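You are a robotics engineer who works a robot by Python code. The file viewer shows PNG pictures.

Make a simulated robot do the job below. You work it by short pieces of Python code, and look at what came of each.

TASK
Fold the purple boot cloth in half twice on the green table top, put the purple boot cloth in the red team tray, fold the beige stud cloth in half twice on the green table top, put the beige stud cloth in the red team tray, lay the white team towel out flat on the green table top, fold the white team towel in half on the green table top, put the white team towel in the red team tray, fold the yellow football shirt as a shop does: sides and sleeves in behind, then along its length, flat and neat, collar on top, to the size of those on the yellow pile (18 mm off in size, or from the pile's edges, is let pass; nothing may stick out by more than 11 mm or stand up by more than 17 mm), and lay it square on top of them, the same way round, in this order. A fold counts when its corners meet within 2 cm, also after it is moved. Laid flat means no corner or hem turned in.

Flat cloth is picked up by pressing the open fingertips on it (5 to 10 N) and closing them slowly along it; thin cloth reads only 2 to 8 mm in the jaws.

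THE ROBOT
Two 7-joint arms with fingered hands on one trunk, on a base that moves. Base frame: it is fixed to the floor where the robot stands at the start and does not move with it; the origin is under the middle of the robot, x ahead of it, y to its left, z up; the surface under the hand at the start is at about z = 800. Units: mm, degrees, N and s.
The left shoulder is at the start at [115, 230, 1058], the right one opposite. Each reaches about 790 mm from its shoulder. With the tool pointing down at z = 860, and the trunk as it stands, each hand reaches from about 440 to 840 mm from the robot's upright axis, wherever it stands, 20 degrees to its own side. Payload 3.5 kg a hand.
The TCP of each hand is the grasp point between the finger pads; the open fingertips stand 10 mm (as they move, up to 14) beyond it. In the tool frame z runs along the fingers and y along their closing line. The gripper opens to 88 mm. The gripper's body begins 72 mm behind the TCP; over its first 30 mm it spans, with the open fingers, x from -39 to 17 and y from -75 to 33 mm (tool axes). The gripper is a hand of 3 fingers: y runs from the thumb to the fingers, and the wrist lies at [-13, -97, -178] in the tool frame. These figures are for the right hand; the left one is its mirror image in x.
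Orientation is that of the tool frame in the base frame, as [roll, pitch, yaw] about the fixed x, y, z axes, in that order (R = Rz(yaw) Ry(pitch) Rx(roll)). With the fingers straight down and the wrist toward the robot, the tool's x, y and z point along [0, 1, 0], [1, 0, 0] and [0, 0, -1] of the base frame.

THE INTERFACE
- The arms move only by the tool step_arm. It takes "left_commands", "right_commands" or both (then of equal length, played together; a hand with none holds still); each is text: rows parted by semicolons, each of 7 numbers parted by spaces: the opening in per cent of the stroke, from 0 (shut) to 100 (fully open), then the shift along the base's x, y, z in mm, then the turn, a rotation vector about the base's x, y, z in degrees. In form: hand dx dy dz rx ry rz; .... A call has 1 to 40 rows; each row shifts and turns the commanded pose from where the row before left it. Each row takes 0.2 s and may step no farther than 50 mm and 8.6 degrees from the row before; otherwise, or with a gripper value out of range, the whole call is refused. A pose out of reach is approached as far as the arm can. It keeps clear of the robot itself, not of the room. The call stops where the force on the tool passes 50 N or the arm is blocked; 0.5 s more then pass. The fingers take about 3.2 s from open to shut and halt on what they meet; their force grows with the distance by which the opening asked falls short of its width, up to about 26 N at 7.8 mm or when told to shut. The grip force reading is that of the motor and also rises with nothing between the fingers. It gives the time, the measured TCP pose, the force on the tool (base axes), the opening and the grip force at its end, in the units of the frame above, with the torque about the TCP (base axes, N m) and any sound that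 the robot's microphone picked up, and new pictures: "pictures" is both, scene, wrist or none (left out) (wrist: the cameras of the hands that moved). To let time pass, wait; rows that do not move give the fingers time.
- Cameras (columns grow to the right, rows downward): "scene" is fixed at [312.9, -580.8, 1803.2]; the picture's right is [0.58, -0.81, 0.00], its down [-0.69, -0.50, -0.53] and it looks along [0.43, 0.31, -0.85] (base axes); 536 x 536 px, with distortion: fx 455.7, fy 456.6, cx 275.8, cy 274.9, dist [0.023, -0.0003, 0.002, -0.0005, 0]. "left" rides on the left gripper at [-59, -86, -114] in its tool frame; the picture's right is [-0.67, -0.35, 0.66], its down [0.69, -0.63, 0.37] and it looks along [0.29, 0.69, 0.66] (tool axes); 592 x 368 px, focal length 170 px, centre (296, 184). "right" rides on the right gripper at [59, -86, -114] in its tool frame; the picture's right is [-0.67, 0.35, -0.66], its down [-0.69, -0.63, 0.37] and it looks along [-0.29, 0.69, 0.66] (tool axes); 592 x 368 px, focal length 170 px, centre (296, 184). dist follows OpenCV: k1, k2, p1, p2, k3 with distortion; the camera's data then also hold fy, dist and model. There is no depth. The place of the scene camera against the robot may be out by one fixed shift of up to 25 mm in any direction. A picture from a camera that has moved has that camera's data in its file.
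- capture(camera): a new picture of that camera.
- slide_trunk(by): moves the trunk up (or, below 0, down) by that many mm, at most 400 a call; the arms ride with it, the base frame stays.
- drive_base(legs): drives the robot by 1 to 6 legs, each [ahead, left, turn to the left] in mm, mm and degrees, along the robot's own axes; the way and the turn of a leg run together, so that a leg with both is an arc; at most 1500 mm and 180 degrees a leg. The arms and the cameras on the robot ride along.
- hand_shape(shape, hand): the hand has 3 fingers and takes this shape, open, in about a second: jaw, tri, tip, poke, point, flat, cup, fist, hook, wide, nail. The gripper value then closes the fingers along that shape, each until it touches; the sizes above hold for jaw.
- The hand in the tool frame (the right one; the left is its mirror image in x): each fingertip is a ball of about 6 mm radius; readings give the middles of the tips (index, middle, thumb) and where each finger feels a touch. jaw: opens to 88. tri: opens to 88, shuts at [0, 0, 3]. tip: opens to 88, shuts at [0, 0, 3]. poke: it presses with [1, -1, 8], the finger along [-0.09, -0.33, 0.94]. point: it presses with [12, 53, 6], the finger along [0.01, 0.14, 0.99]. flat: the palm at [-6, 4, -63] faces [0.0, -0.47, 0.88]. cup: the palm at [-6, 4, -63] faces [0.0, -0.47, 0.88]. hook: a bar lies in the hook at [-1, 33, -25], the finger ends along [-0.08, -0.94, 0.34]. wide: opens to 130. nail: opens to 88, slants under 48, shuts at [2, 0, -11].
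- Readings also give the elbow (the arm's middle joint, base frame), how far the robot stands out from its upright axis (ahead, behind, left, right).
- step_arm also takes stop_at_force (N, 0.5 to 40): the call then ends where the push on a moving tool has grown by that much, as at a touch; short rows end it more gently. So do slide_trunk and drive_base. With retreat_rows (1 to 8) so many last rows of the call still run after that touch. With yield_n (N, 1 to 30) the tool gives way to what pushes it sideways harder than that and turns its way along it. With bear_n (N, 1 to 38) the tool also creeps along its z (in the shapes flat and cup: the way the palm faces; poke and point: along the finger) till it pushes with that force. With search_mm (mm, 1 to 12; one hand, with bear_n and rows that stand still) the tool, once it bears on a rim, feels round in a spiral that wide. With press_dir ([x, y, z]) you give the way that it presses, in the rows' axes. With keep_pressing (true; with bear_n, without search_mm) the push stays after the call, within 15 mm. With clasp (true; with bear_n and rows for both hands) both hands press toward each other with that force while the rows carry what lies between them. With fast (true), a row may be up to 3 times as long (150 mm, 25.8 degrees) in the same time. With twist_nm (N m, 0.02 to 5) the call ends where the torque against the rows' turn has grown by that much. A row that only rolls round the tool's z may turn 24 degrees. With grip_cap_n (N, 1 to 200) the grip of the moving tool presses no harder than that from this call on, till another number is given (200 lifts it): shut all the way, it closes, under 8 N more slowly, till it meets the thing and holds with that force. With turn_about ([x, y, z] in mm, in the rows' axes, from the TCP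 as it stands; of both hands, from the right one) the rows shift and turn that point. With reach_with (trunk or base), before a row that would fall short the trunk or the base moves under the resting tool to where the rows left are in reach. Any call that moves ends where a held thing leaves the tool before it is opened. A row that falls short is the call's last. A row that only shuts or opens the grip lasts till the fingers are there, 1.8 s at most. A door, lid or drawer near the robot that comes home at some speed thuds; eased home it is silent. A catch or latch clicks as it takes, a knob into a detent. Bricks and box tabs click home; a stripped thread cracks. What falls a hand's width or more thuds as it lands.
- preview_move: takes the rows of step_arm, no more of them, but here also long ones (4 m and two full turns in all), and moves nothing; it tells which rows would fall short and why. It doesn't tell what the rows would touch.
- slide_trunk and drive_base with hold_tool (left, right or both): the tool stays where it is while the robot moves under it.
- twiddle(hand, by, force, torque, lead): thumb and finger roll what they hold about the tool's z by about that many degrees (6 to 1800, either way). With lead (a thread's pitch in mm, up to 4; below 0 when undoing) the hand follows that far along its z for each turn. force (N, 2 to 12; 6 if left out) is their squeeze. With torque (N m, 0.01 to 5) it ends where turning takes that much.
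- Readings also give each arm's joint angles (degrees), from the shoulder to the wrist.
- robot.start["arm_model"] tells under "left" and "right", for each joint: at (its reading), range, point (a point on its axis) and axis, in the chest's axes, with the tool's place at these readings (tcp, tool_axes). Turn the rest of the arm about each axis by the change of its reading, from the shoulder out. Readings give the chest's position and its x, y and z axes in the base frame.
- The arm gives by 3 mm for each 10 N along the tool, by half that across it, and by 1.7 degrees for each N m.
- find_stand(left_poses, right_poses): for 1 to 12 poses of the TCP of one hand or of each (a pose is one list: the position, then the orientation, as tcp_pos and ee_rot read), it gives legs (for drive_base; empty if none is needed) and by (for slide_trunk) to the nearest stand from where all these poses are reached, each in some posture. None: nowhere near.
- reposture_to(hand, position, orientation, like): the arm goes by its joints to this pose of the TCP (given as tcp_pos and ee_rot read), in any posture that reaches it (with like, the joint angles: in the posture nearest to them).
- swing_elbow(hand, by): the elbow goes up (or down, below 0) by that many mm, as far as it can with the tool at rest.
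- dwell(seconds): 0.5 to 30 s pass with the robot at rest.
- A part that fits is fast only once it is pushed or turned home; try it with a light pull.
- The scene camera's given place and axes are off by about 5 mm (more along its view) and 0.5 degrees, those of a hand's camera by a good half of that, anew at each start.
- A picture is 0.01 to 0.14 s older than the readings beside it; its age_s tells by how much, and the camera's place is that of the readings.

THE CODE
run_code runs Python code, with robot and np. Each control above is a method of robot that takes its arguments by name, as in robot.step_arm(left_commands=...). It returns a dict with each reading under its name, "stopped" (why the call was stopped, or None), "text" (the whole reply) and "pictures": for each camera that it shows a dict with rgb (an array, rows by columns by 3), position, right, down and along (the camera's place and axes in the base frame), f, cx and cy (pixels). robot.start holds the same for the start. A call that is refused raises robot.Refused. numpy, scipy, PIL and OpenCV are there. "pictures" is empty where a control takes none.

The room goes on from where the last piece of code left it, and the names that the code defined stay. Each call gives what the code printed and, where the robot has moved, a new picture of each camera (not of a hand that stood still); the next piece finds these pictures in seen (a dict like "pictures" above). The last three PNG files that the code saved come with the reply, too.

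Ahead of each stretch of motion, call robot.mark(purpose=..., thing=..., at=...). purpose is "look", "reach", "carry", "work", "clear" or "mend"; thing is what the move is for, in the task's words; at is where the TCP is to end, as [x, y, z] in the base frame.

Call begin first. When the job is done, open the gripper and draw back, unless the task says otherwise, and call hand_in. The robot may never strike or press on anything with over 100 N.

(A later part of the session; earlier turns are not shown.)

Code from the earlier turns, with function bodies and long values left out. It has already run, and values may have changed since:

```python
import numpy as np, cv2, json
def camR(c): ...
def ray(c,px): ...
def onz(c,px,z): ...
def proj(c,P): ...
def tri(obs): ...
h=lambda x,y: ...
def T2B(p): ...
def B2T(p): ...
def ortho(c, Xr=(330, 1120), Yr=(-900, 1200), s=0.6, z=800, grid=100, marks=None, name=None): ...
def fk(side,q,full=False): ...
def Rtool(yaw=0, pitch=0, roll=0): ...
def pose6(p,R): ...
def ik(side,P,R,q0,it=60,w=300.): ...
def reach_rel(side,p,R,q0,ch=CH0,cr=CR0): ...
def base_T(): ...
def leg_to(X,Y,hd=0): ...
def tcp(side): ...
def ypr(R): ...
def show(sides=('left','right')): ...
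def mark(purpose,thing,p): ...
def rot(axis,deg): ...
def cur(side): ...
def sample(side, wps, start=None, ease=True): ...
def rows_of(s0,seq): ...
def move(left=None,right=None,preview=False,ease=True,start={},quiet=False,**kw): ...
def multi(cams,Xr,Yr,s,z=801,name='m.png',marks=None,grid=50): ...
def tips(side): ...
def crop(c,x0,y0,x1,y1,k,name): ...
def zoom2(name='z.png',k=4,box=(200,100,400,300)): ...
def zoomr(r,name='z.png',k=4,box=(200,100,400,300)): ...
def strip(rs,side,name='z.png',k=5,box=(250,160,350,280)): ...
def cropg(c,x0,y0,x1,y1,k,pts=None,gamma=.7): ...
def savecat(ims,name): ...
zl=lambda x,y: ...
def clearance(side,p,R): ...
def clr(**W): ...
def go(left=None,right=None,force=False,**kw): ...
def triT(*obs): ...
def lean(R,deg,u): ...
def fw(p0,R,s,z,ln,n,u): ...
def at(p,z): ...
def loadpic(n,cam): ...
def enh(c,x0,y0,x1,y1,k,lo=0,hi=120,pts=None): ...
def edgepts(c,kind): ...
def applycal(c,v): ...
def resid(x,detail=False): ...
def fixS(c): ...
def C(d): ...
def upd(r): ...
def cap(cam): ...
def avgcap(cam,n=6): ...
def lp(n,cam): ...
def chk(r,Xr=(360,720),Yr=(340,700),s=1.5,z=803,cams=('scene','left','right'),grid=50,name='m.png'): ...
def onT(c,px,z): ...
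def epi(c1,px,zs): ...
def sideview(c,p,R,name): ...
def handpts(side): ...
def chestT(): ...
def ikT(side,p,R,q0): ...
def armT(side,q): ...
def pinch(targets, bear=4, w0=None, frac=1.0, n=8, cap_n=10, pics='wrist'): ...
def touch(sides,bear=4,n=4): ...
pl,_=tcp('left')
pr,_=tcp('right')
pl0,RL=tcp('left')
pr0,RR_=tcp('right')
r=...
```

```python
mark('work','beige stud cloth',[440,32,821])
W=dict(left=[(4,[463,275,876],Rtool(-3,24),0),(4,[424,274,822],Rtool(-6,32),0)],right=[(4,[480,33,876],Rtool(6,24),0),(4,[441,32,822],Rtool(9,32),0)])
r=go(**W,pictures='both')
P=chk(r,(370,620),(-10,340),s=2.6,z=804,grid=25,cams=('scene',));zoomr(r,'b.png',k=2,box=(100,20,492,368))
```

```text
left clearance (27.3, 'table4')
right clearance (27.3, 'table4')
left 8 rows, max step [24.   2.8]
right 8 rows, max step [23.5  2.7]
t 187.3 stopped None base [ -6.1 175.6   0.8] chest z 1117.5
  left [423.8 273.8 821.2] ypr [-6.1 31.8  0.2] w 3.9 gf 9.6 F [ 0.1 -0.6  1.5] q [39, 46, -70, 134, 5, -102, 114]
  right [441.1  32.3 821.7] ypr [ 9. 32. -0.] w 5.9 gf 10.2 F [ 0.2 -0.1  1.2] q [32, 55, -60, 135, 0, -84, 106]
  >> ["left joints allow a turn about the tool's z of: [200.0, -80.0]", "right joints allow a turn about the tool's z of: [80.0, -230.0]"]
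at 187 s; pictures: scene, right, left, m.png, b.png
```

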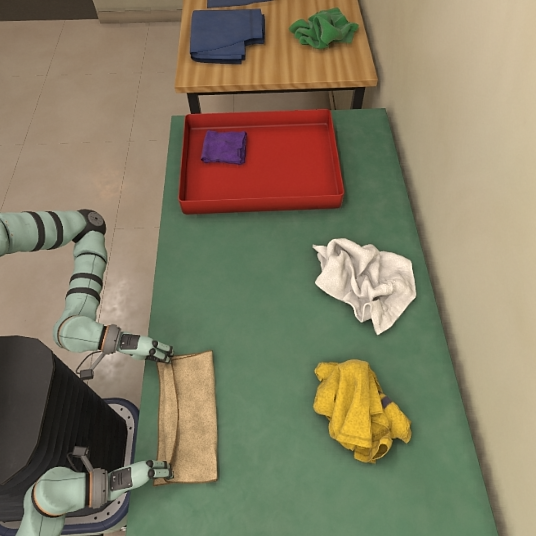

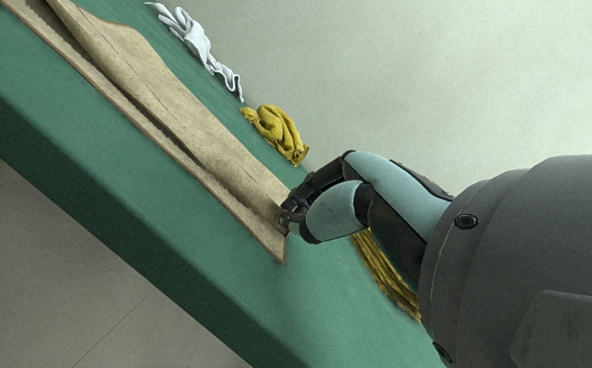

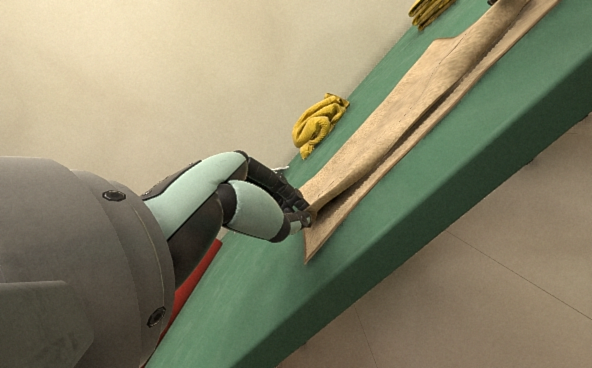

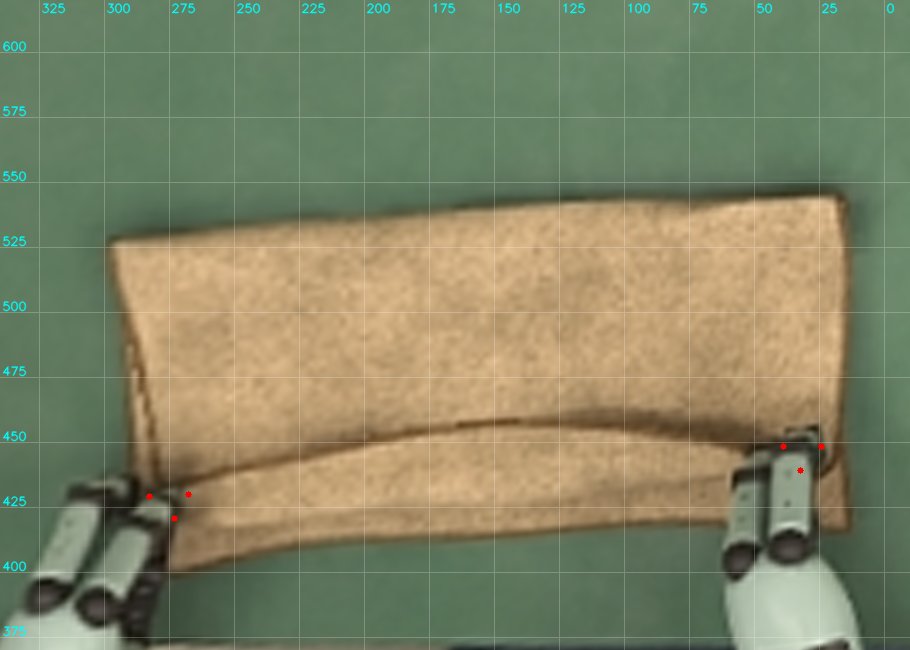

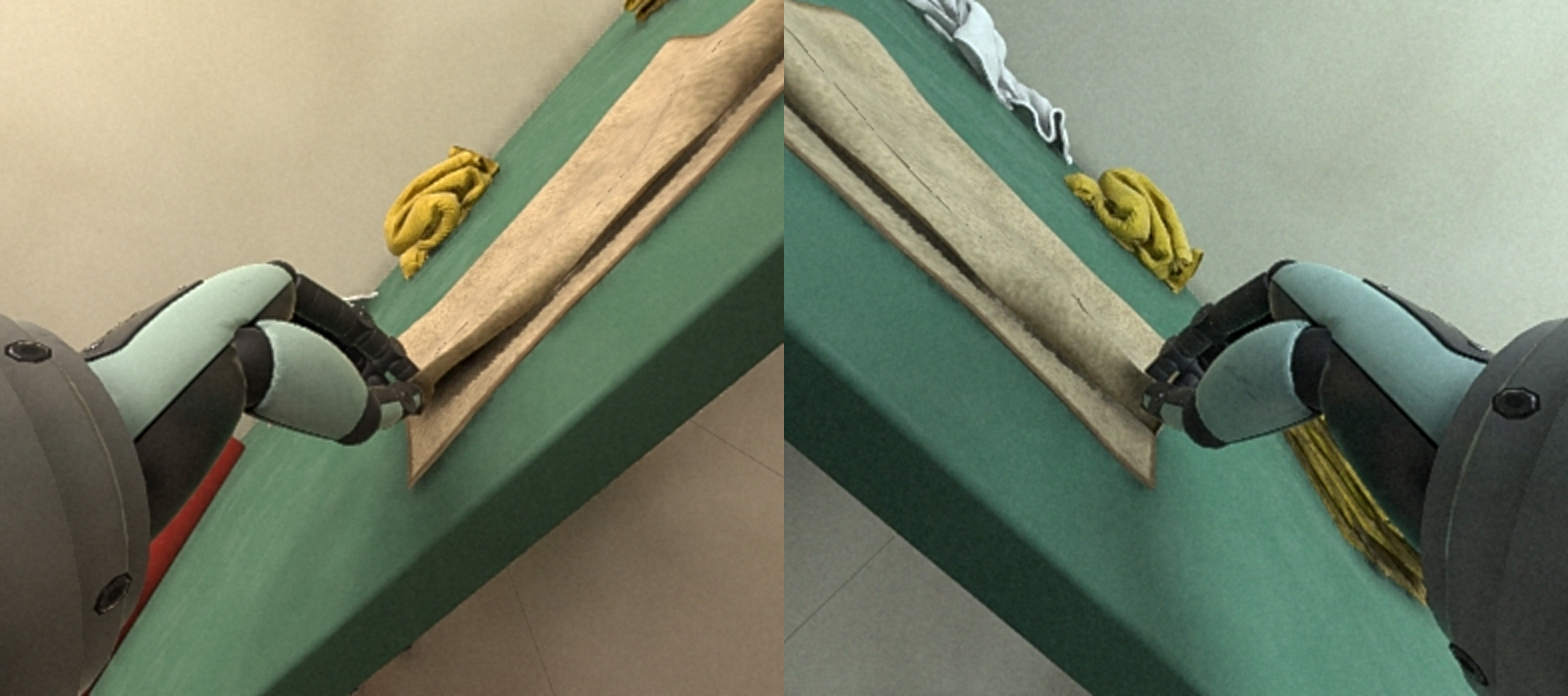

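```python
mark('work','beige stud cloth',[456,31,821])
def both(Lw,d): return dict(left=Lw,right=[(n,np.array(p)+d,(None if R is None else Rtool(-ypr(R)[0]+3,ypr(R)[1])),g) for n,p,R,g in Lw])
W=both([(4,[490,280,890],Rtool(-4,28),0),(3,[552,282,900],Rtool(-3,26),0),(2,[556,283,888],None,0),(3,[505,282,885],Rtool(-4,30),0),(3,[462,281,856],None,0),(3,[439,281,822],Rtool(-6,34),0)],np.array([17,-249,0]))
r=go(**W,pictures='both')
P=chk(r,(370,620),(-10,340),s=2.6,z=804,grid=25,cams=('scene',));zoomr(r,'b.png',k=2,box=(100,20,492,368))
```

```text
left clearance (25.6, 'table4')
right clearance (25.6, 'table4')
left 18 rows, max step [31.9  1.5]
right 18 rows, max step [31.6  1.5]
t 191.5 stopped None base [ -6.1 175.6   0.8] chest z 1118.7
  left [439.  280.6 822.6] ypr [-5.9 34.3 -0.4] w 3.9 gf 10.0 F [-1.1 -2.5  1.6] q [40, 47, -70, 132, 1, -97, 114]
  right [456.6  32.  821.9] ypr [ 9.1 34.2  0.1] w 5.9 gf 9.7 F [-1.  1.  1.] q [32, 55, -60, 132, -3, -80, 106]
  >> ["left joints allow a turn about the tool's z of: [200.0, -80.0]", "right joints allow a turn about the tool's z of: [90.0, -240.0]"]
at 192 s; pictures: scene, right, left, m.png, b.png
```

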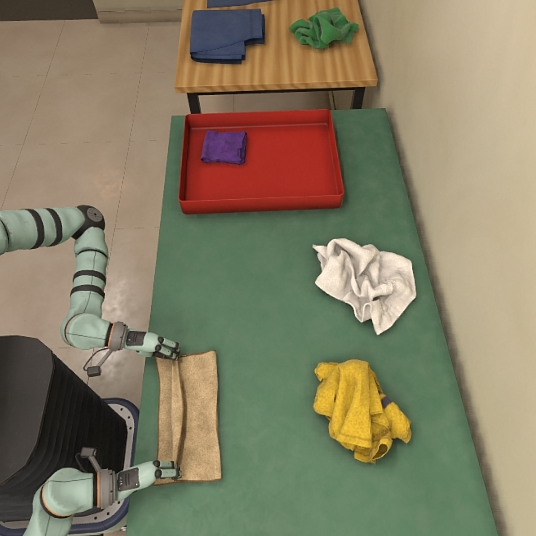

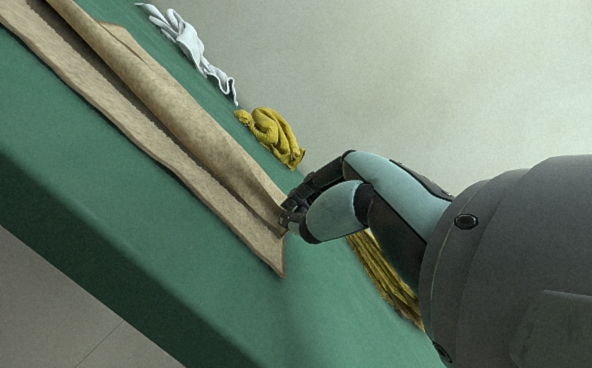

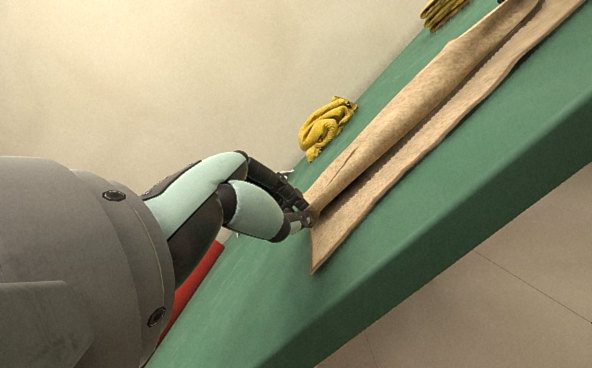

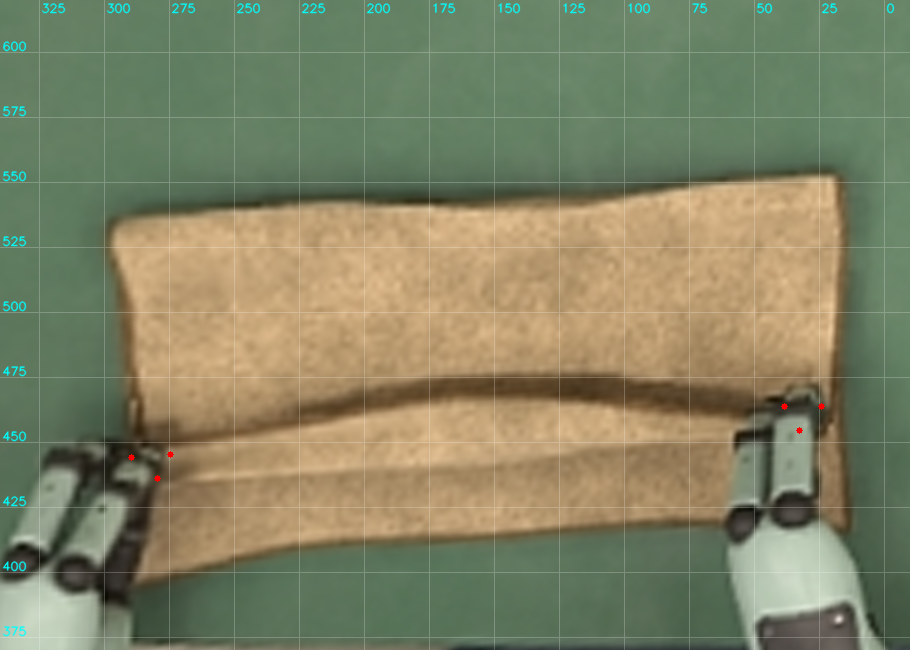

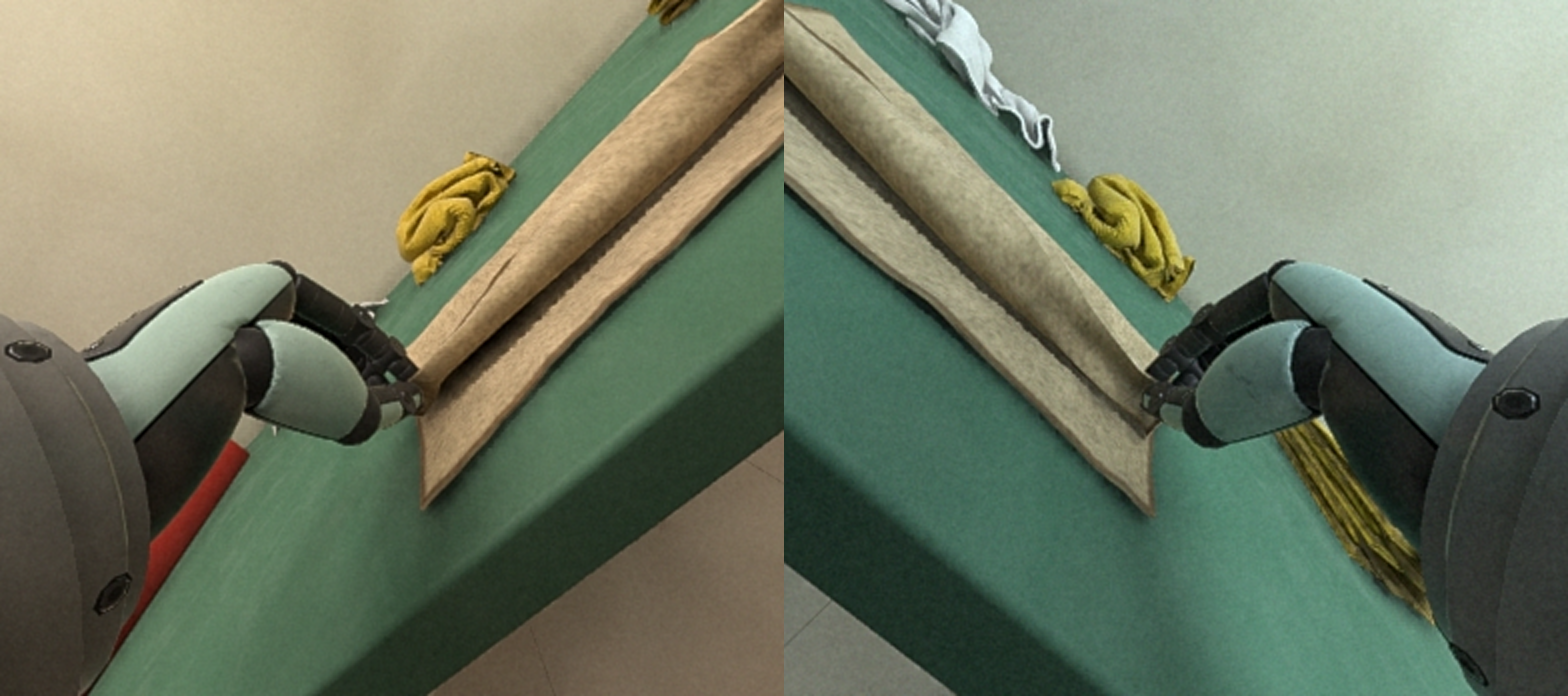

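```python
mark('clear','beige stud cloth',[385,25,850])
r=go(left=[(5,None,None,20),(3,[428,281,817.5],Rtool(-16,14),20),(5,[378,286,817],Rtool(-26,8),20),(3,[385,288,850],None,20)],
     right=[(5,None,None,20),(3,[446,31,817.5],Rtool(19,14),20),(5,[396,24,817],Rtool(29,8),20),(3,[400,22,850],None,20)],pictures='both')
P=chk(r,(370,620),(-10,340),s=2.6,z=804,grid=25,cams=('scene',));zoomr(r,'b.png',k=2,box=(100,20,492,368))
```

```text
left clearance (26.0, 'table4')
right clearance (25.3, 'table4')
left 16 rows, max step [16.3  7.5]
right 16 rows, max step [16.   7.5]
t 195.8 stopped None base [ -6.1 175.6   0.8] chest z 1117.6
  left [385.3 288.9 850.7] ypr [-26.2   8.    0.1] w 20.3 gf 0.0 F [0.2 0.6 2.8] q [55, 63, -66, 144, 46, -85, 95]
  right [399.3  21.7 850.4] ypr [28.9  7.9 -0.1] w 19.1 gf 0.0 F [ 0.5  0.6 -0.1] q [50, 74, -60, 142, 46, -70, 83]
  >> ["left joints allow a turn about the tool's z of: [50.0, -40.0]", "right joints allow a turn about the tool's z of: [50.0, -40.0]"]
at 196 s; pictures: scene, right, left, m.png, b.png
```

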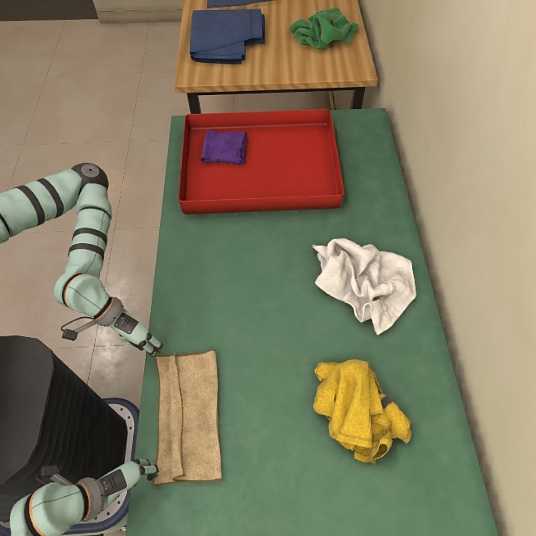

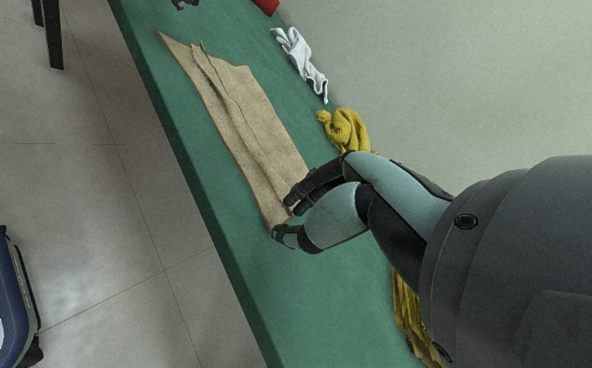

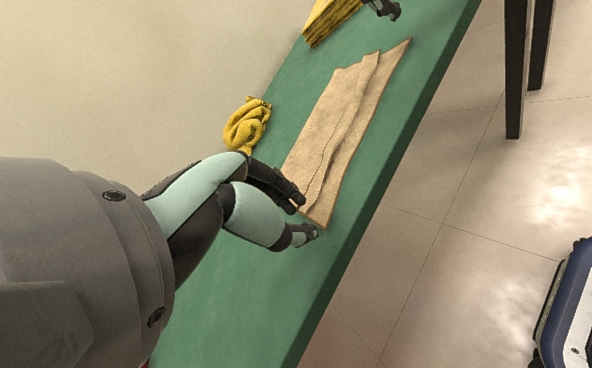

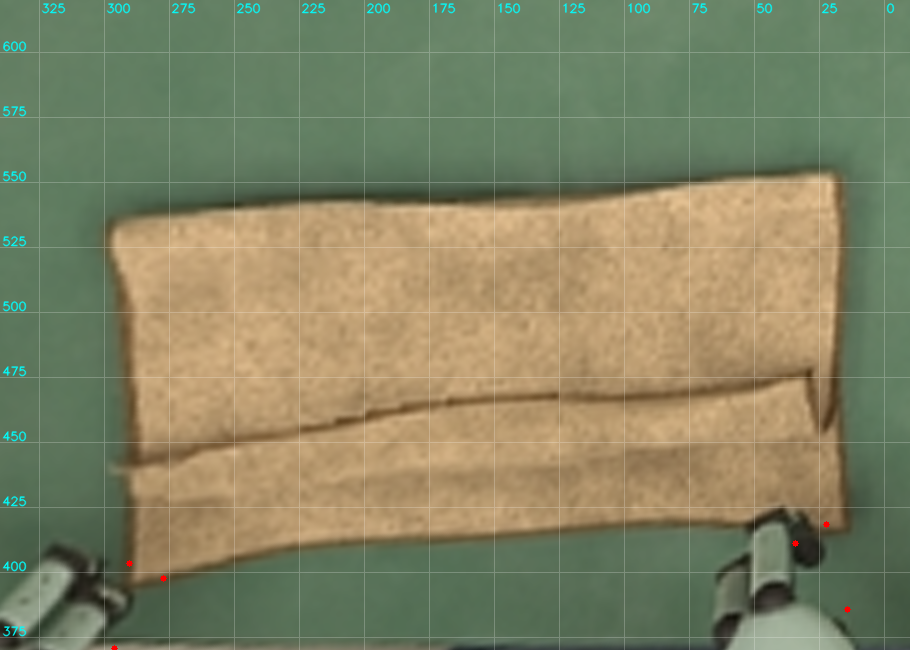

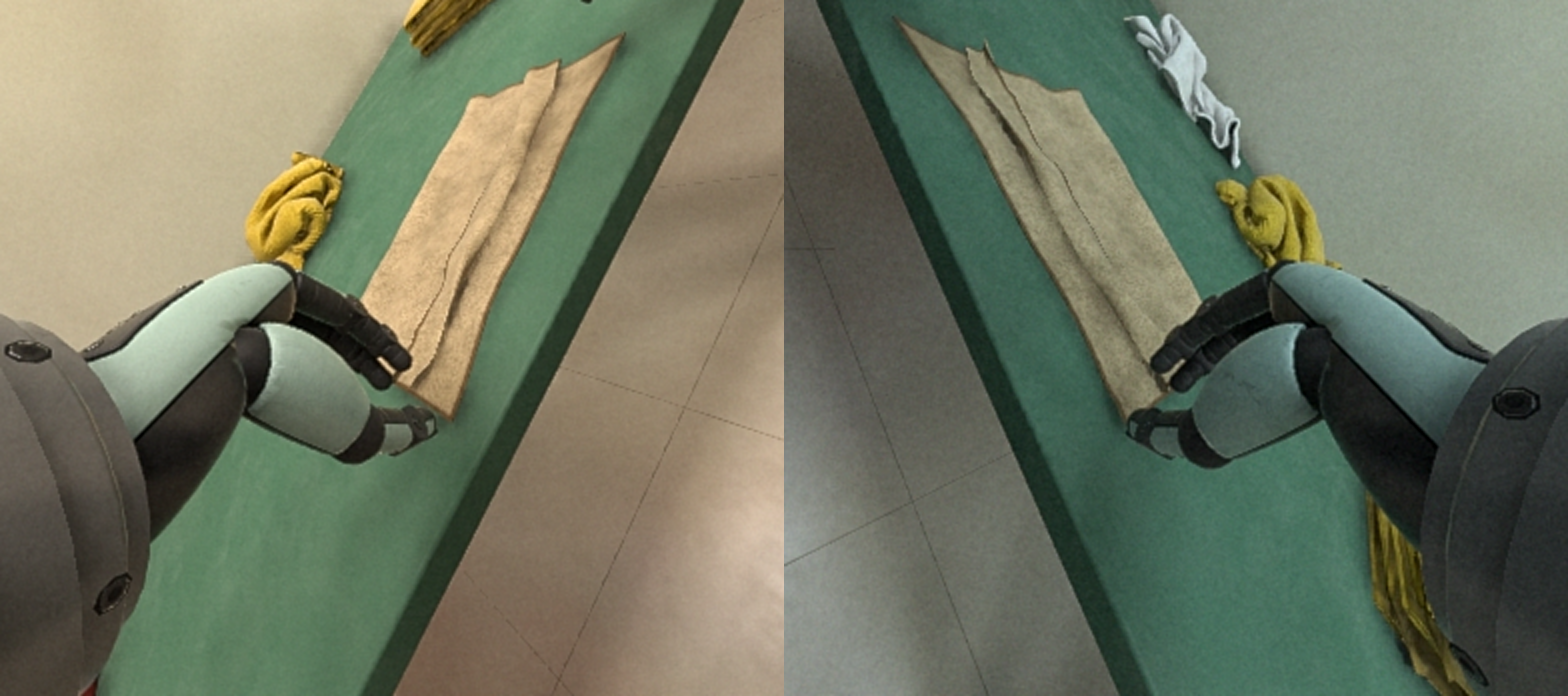

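```python
mark('mend','beige stud cloth',[432,88,814])
RL=Rtool(-38,1);RR_=Rtool(42,1)
r=go(left=[(6,[482,212,835],RL,6),(2,[484,210,814],None,6),(7,[424,220,814],None,6)],
     right=[(6,[490,100,835],RR_,6),(2,[492,102,813.5],None,6),(7,[432,90,813.5],None,6)],pictures='both')
P=chk(r,(370,580),(-10,340),s=1.7,z=804,grid=25);zoomr(r,'b.png',k=2,box=(100,20,492,368))
```

```text
left clearance (28.6, 'table5')
right clearance (28.1, 'table5')
left 15 rows, max step [29.6  2.3]
right 15 rows, max step [28.7  2.5]
t 199.3 stopped None base [ -6.1 175.6   0.8] chest z 1118.1
  left [423.8 220.  813.5] ypr [-38.    1.    0.1] w 5.9 gf 0.2 F [ 0.5 -1.4  0.9] q [64, 49, -70, 124, 56, -76, 77]
  right [433.   89.9 813.1] ypr [42.1  0.9 -0.1] w 5.9 gf 0.1 F [ 1.8 -0.5  1.2] q [61, 58, -68, 125, 58, -66, 65]
  >> ["left joints allow a turn about the tool's z of: [290.0, -60.0]", "right joints allow a turn about the tool's z of: [70.0, -280.0]"]
at 199 s; pictures: scene, right, left, m.png, b.png
```

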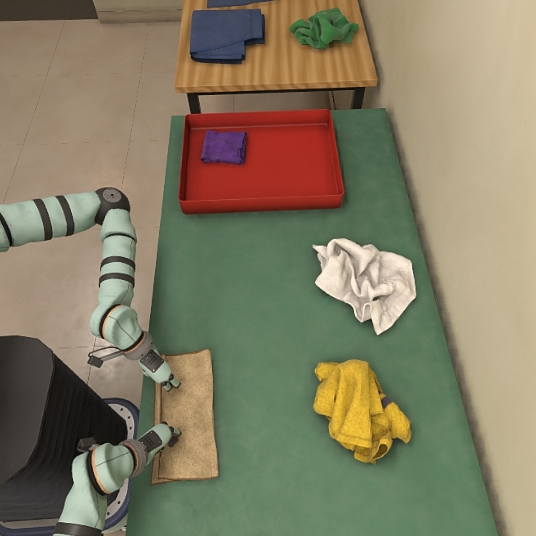

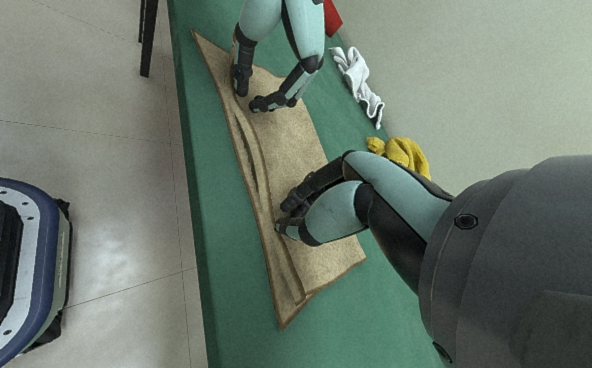

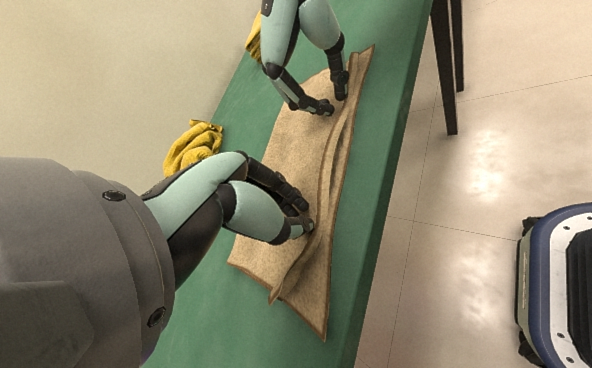

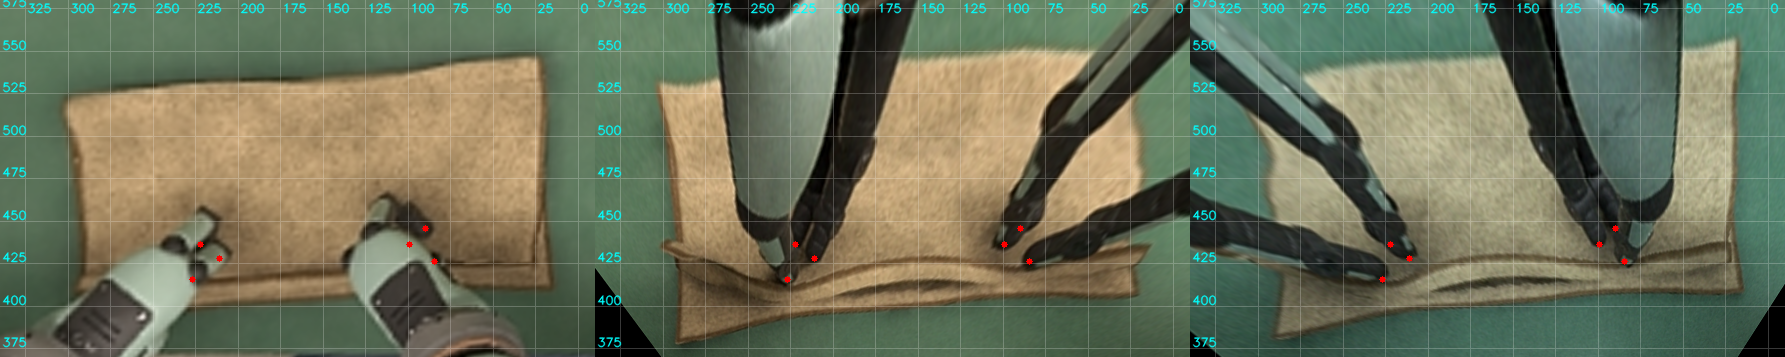

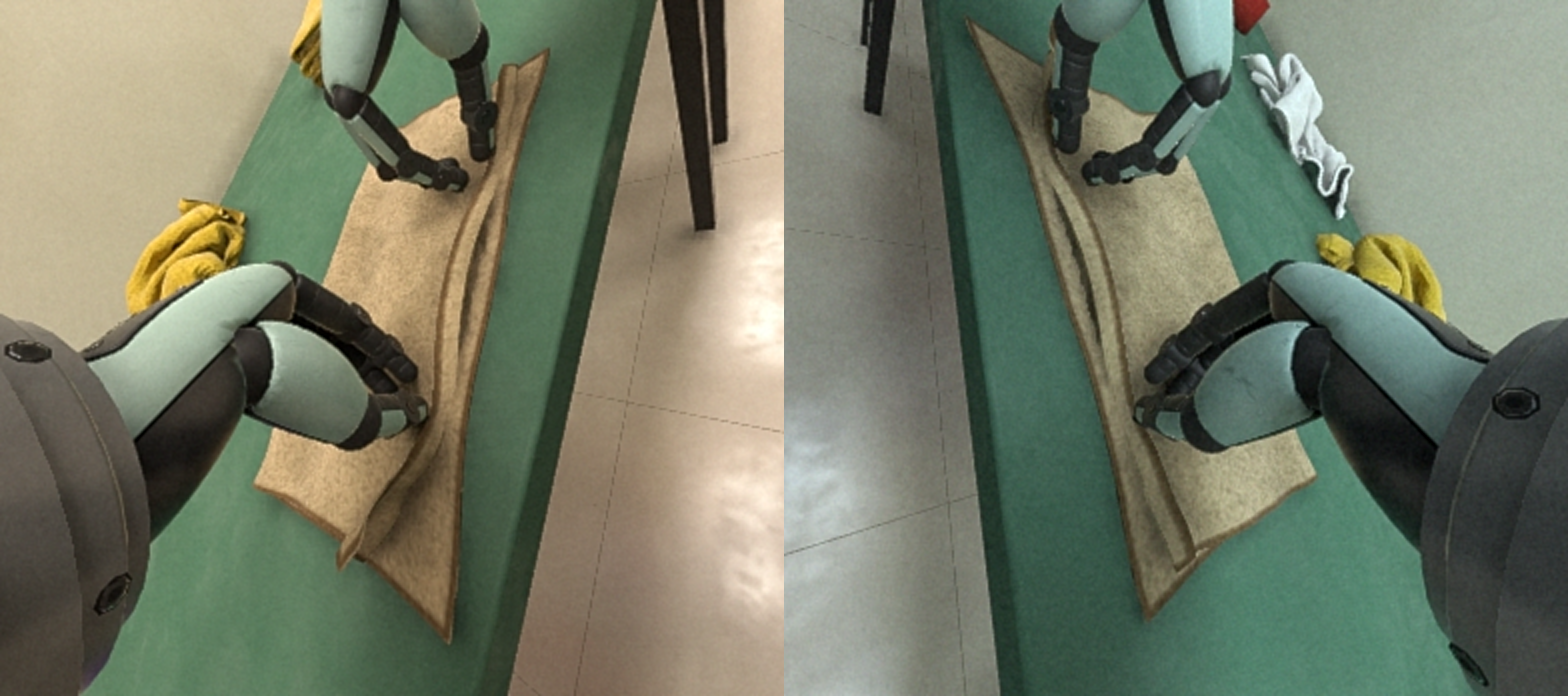

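```python
mark('mend','beige stud cloth',[372,298,815])
r=move(right=[(3,None,None,6)],bear_n=4,quiet=True)
r=go(left=[(2,[420,232,814.5],Rtool(-50,1),6),(5,[405,266,814.5],Rtool(-55,1),6),(5,[374,296,814.5],None,6),(2,[372,298,835],None,6)],pictures='both')
P=chk(r,(360,580),(-10,340),s=1.7,z=804,grid=25);zoomr({'pictures':P},'b.png',k=2,box=(100,0,492,368))
```

```text
>> ["right joints allow a turn about the tool's z of: [70.0, -280.0]"]
left clearance (28.6, 'table5')
left 14 rows, max step [10.6  6. ]
t 203.8 stopped None base [ -6.1 175.6   0.8] chest z 1118.3
  left [373.1 298.1 834.7] ypr [-54.5   1.2  -0.1] w 5.9 gf 0.0 F [-1.6 -1.2  1.8] q [60, 71, -70, 137, 62, -55, 49]
  >> ["left joints allow a turn about the tool's z of: [280.0, -70.0]"]
at 204 s; pictures: scene, left, m.png, b.png
```

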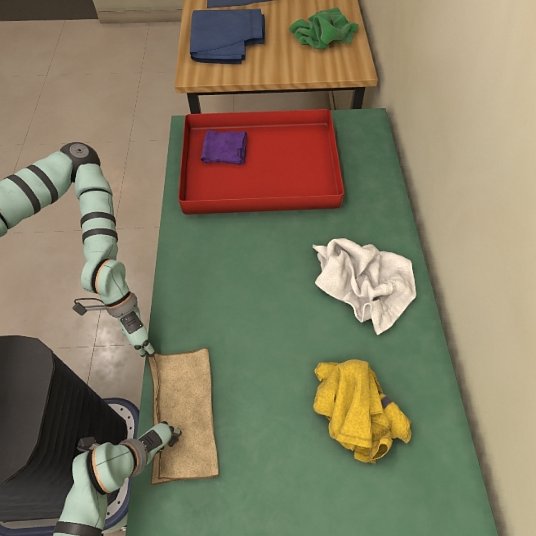

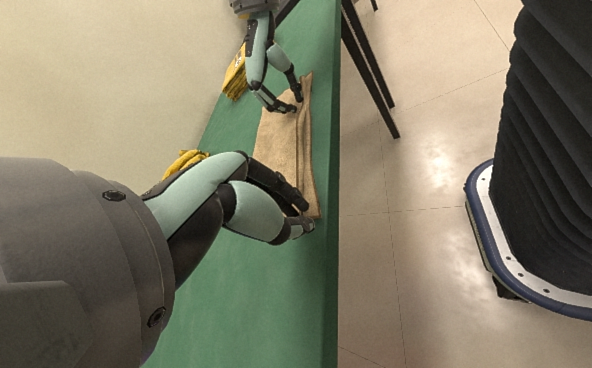

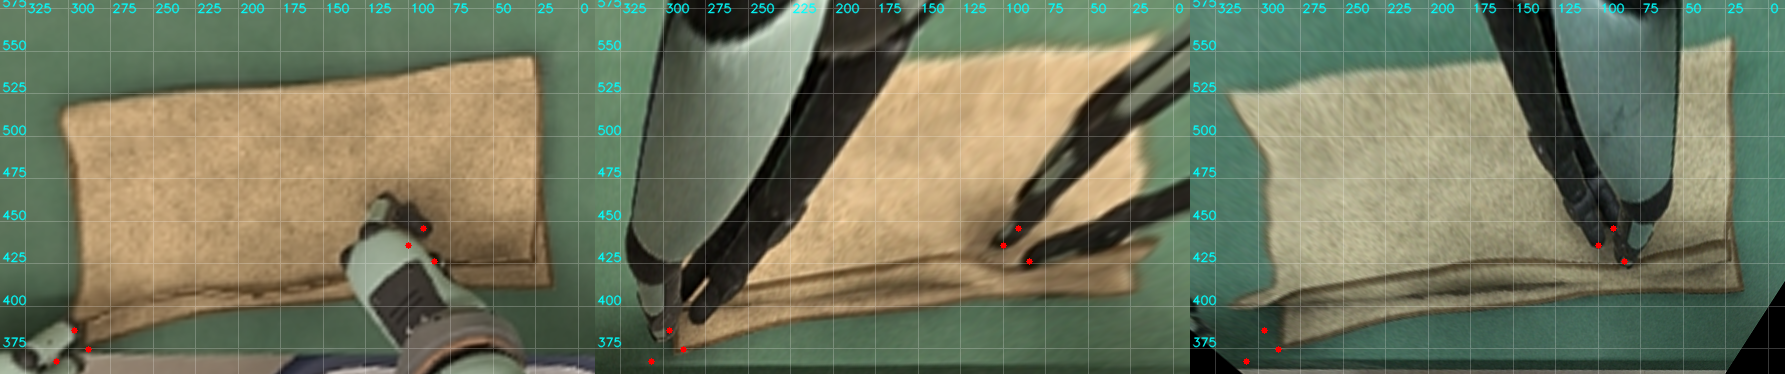

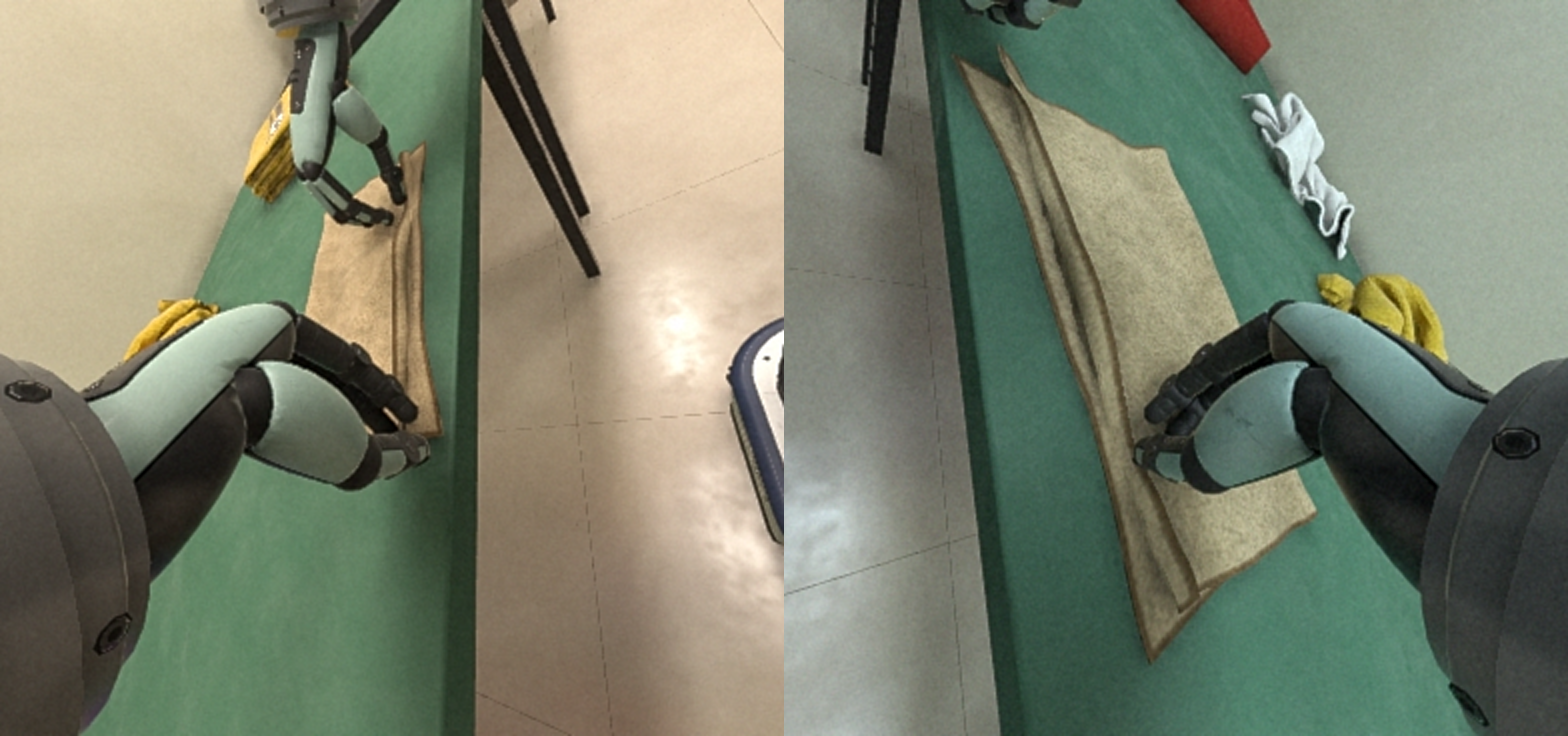

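```python
mark('work','beige stud cloth',[412,2,814])
RL=Rtool(-78,1);RR_=Rtool(84,1)
r=go(left=[(5,[424,215,838],RL,6),(2,[420,203,822],None,6),(3,[402,208,814],None,6),(5,[392,262,814],None,6),(4,[380,308,814],None,6),(3,[385,318,845],None,6)],
     right=[(5,[440,104,835],RR_,6),(2,[434,114,821],None,6),(3,[414,108,813.5],None,6),(5,[415,52,813.5],None,6),(4,[413,2,813.5],None,6),(3,[418,-8,845],None,6)],pictures='both')
P=chk(r,(360,580),(-10,340),s=1.7,z=804,grid=25);zoomr({'pictures':P},'b.png',k=2,box=(100,0,492,368))
```

```text
left clearance (28.6, 'table5')
right clearance (28.1, 'table5')
left 22 rows, max step [27.2  4.7]
right 22 rows, max step [15.8  8.4]
t 208.6 stopped None base [ -6.1 175.6   0.8] chest z 1118.3
  left [385.1 318.2 845.6] ypr [-78.5   0.7   0. ] w 5.9 gf 0.1 F [0.3 0.2 2. ] q [69, 76, -74, 127, 98, -44, -5]
  right [417.6  -8.3 845.1] ypr [84.   1.   0.2] w 5.5 gf 0.1 F [ 0.3 -0.3 -0.1] q [64, 78, -68, 117, 119, -51, -29]
  >> ["left joints allow a turn about the tool's z of: [250.0, -100.0]", "right joints allow a turn about the tool's z of: [110.0, -230.0]"]
at 209 s; pictures: scene, right, left, m.png, b.png
```

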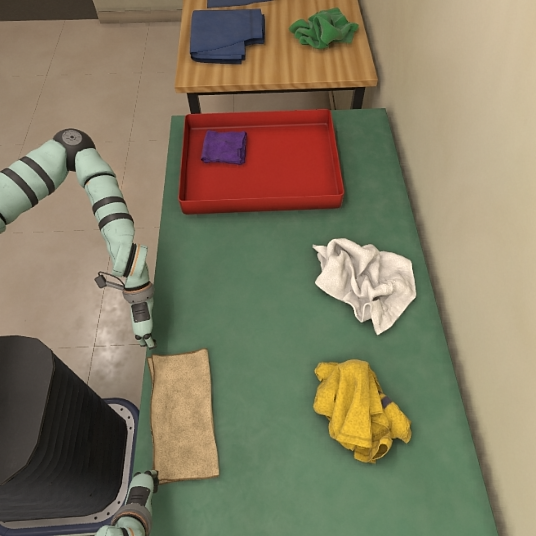

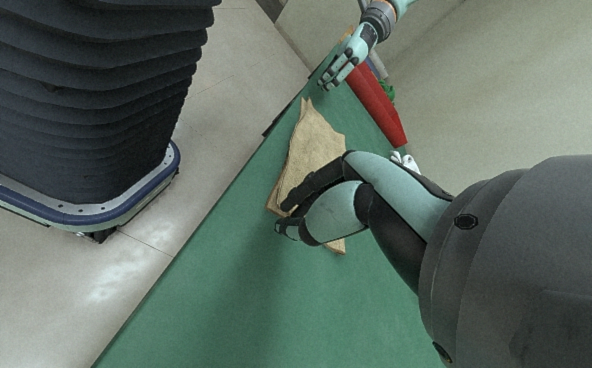

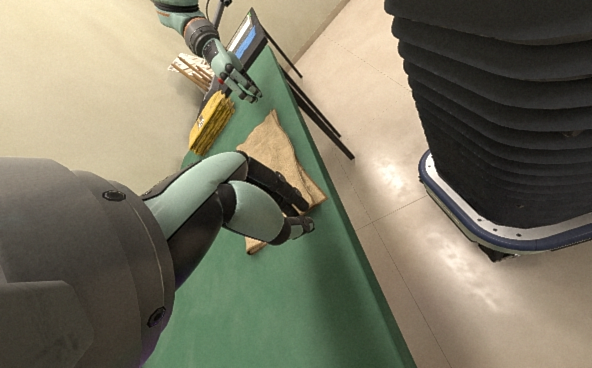

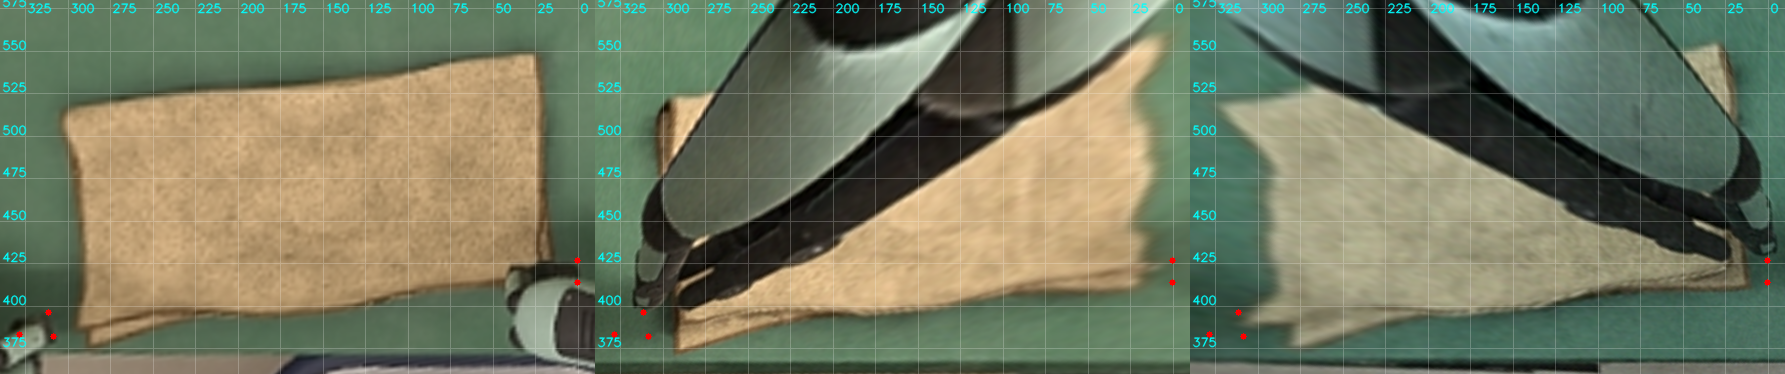

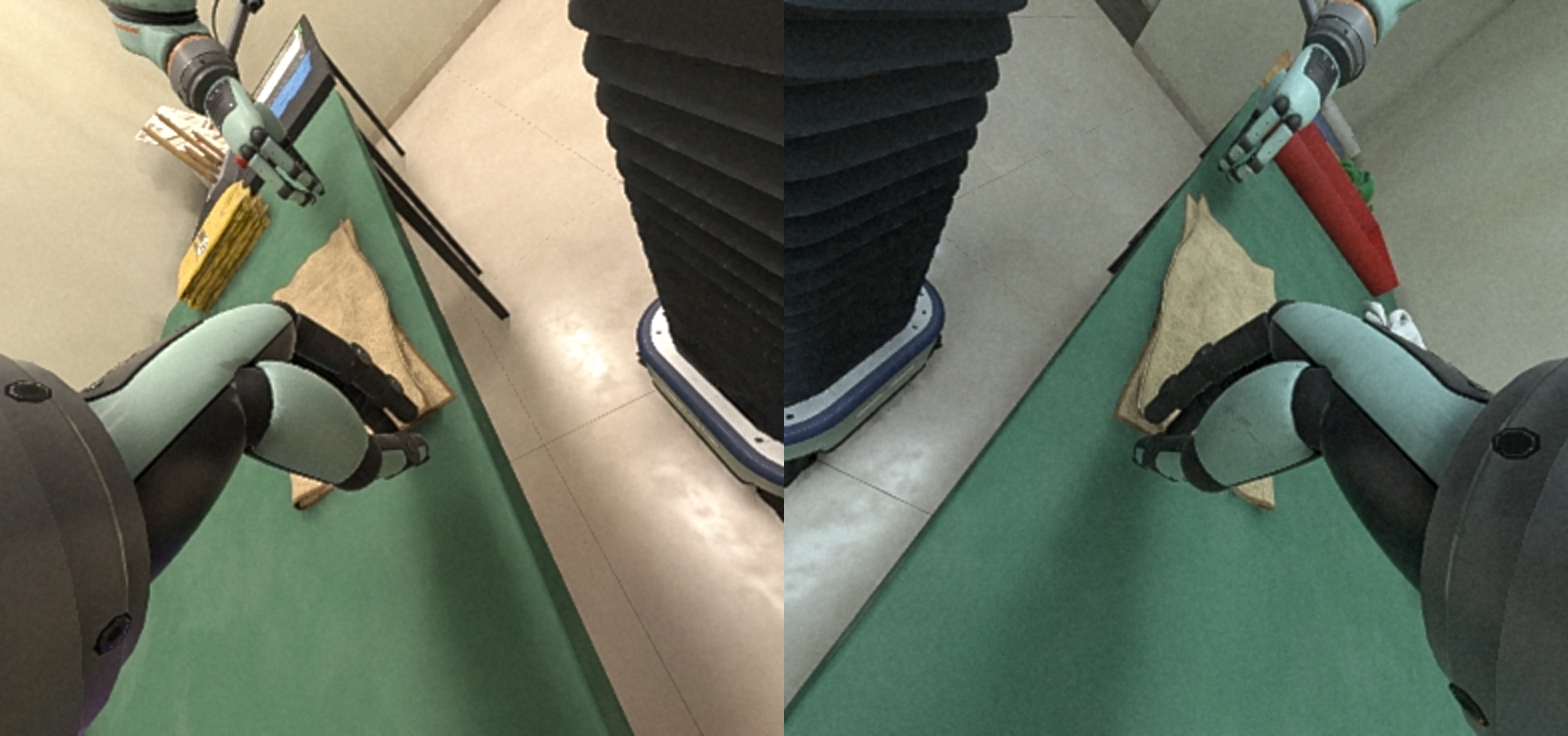

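```python
mark('reach','beige stud cloth',[499,293,842])
RL=Rtool(-84,1.5);RR_=Rtool(94,-1)
r=go(left=[(10,[403,283,842],RL,32)],right=[(5,[465,150,885],Rtool(90,0),32),(5,[499,293,842],RR_,32)],pictures='both')
N={k:avgcap(k,2) for k in ('scene','left','right')};mk=list(tips('left'))+list(tips('right'))
savecat([ortho(N['left'],(360,540),(220,340),4,805,25,mk),ortho(N['right'],(360,540),(220,340),4,805,25,mk),ortho(N['scene'],(380,570),(-10,110),4,805,25)],'a.png')
```

```text
left clearance (56.9, 'table5')
right clearance (55.4, 'table5')
left 10 rows, max step [5.9 0.6]
right 10 rows, max step [44.6  1.2]
t 211.6 stopped None base [ -6.1 175.6   0.8] chest z 1117.3
  left [403.2 283.9 841.2] ypr [-83.6   1.6   0.1] w 31.2 gf 0.1 F [-1.   0.4  1.2] q [72, 68, -76, 121, 102, -46, -10]
  right [499.7 292.9 841.7] ypr [94.  -1.2 -0.1] w 29.2 gf 0.1 F [-0.  -0.5  1.5] q [87, 20, -74, 70, 115, -62, -18]
  >> ["left joints allow a turn about the tool's z of: [80.0, -100.0]", "right joints allow a turn about the tool's z of: [70.0, -40.0]"]
at 212 s; pictures: scene, right, left, a.png
```

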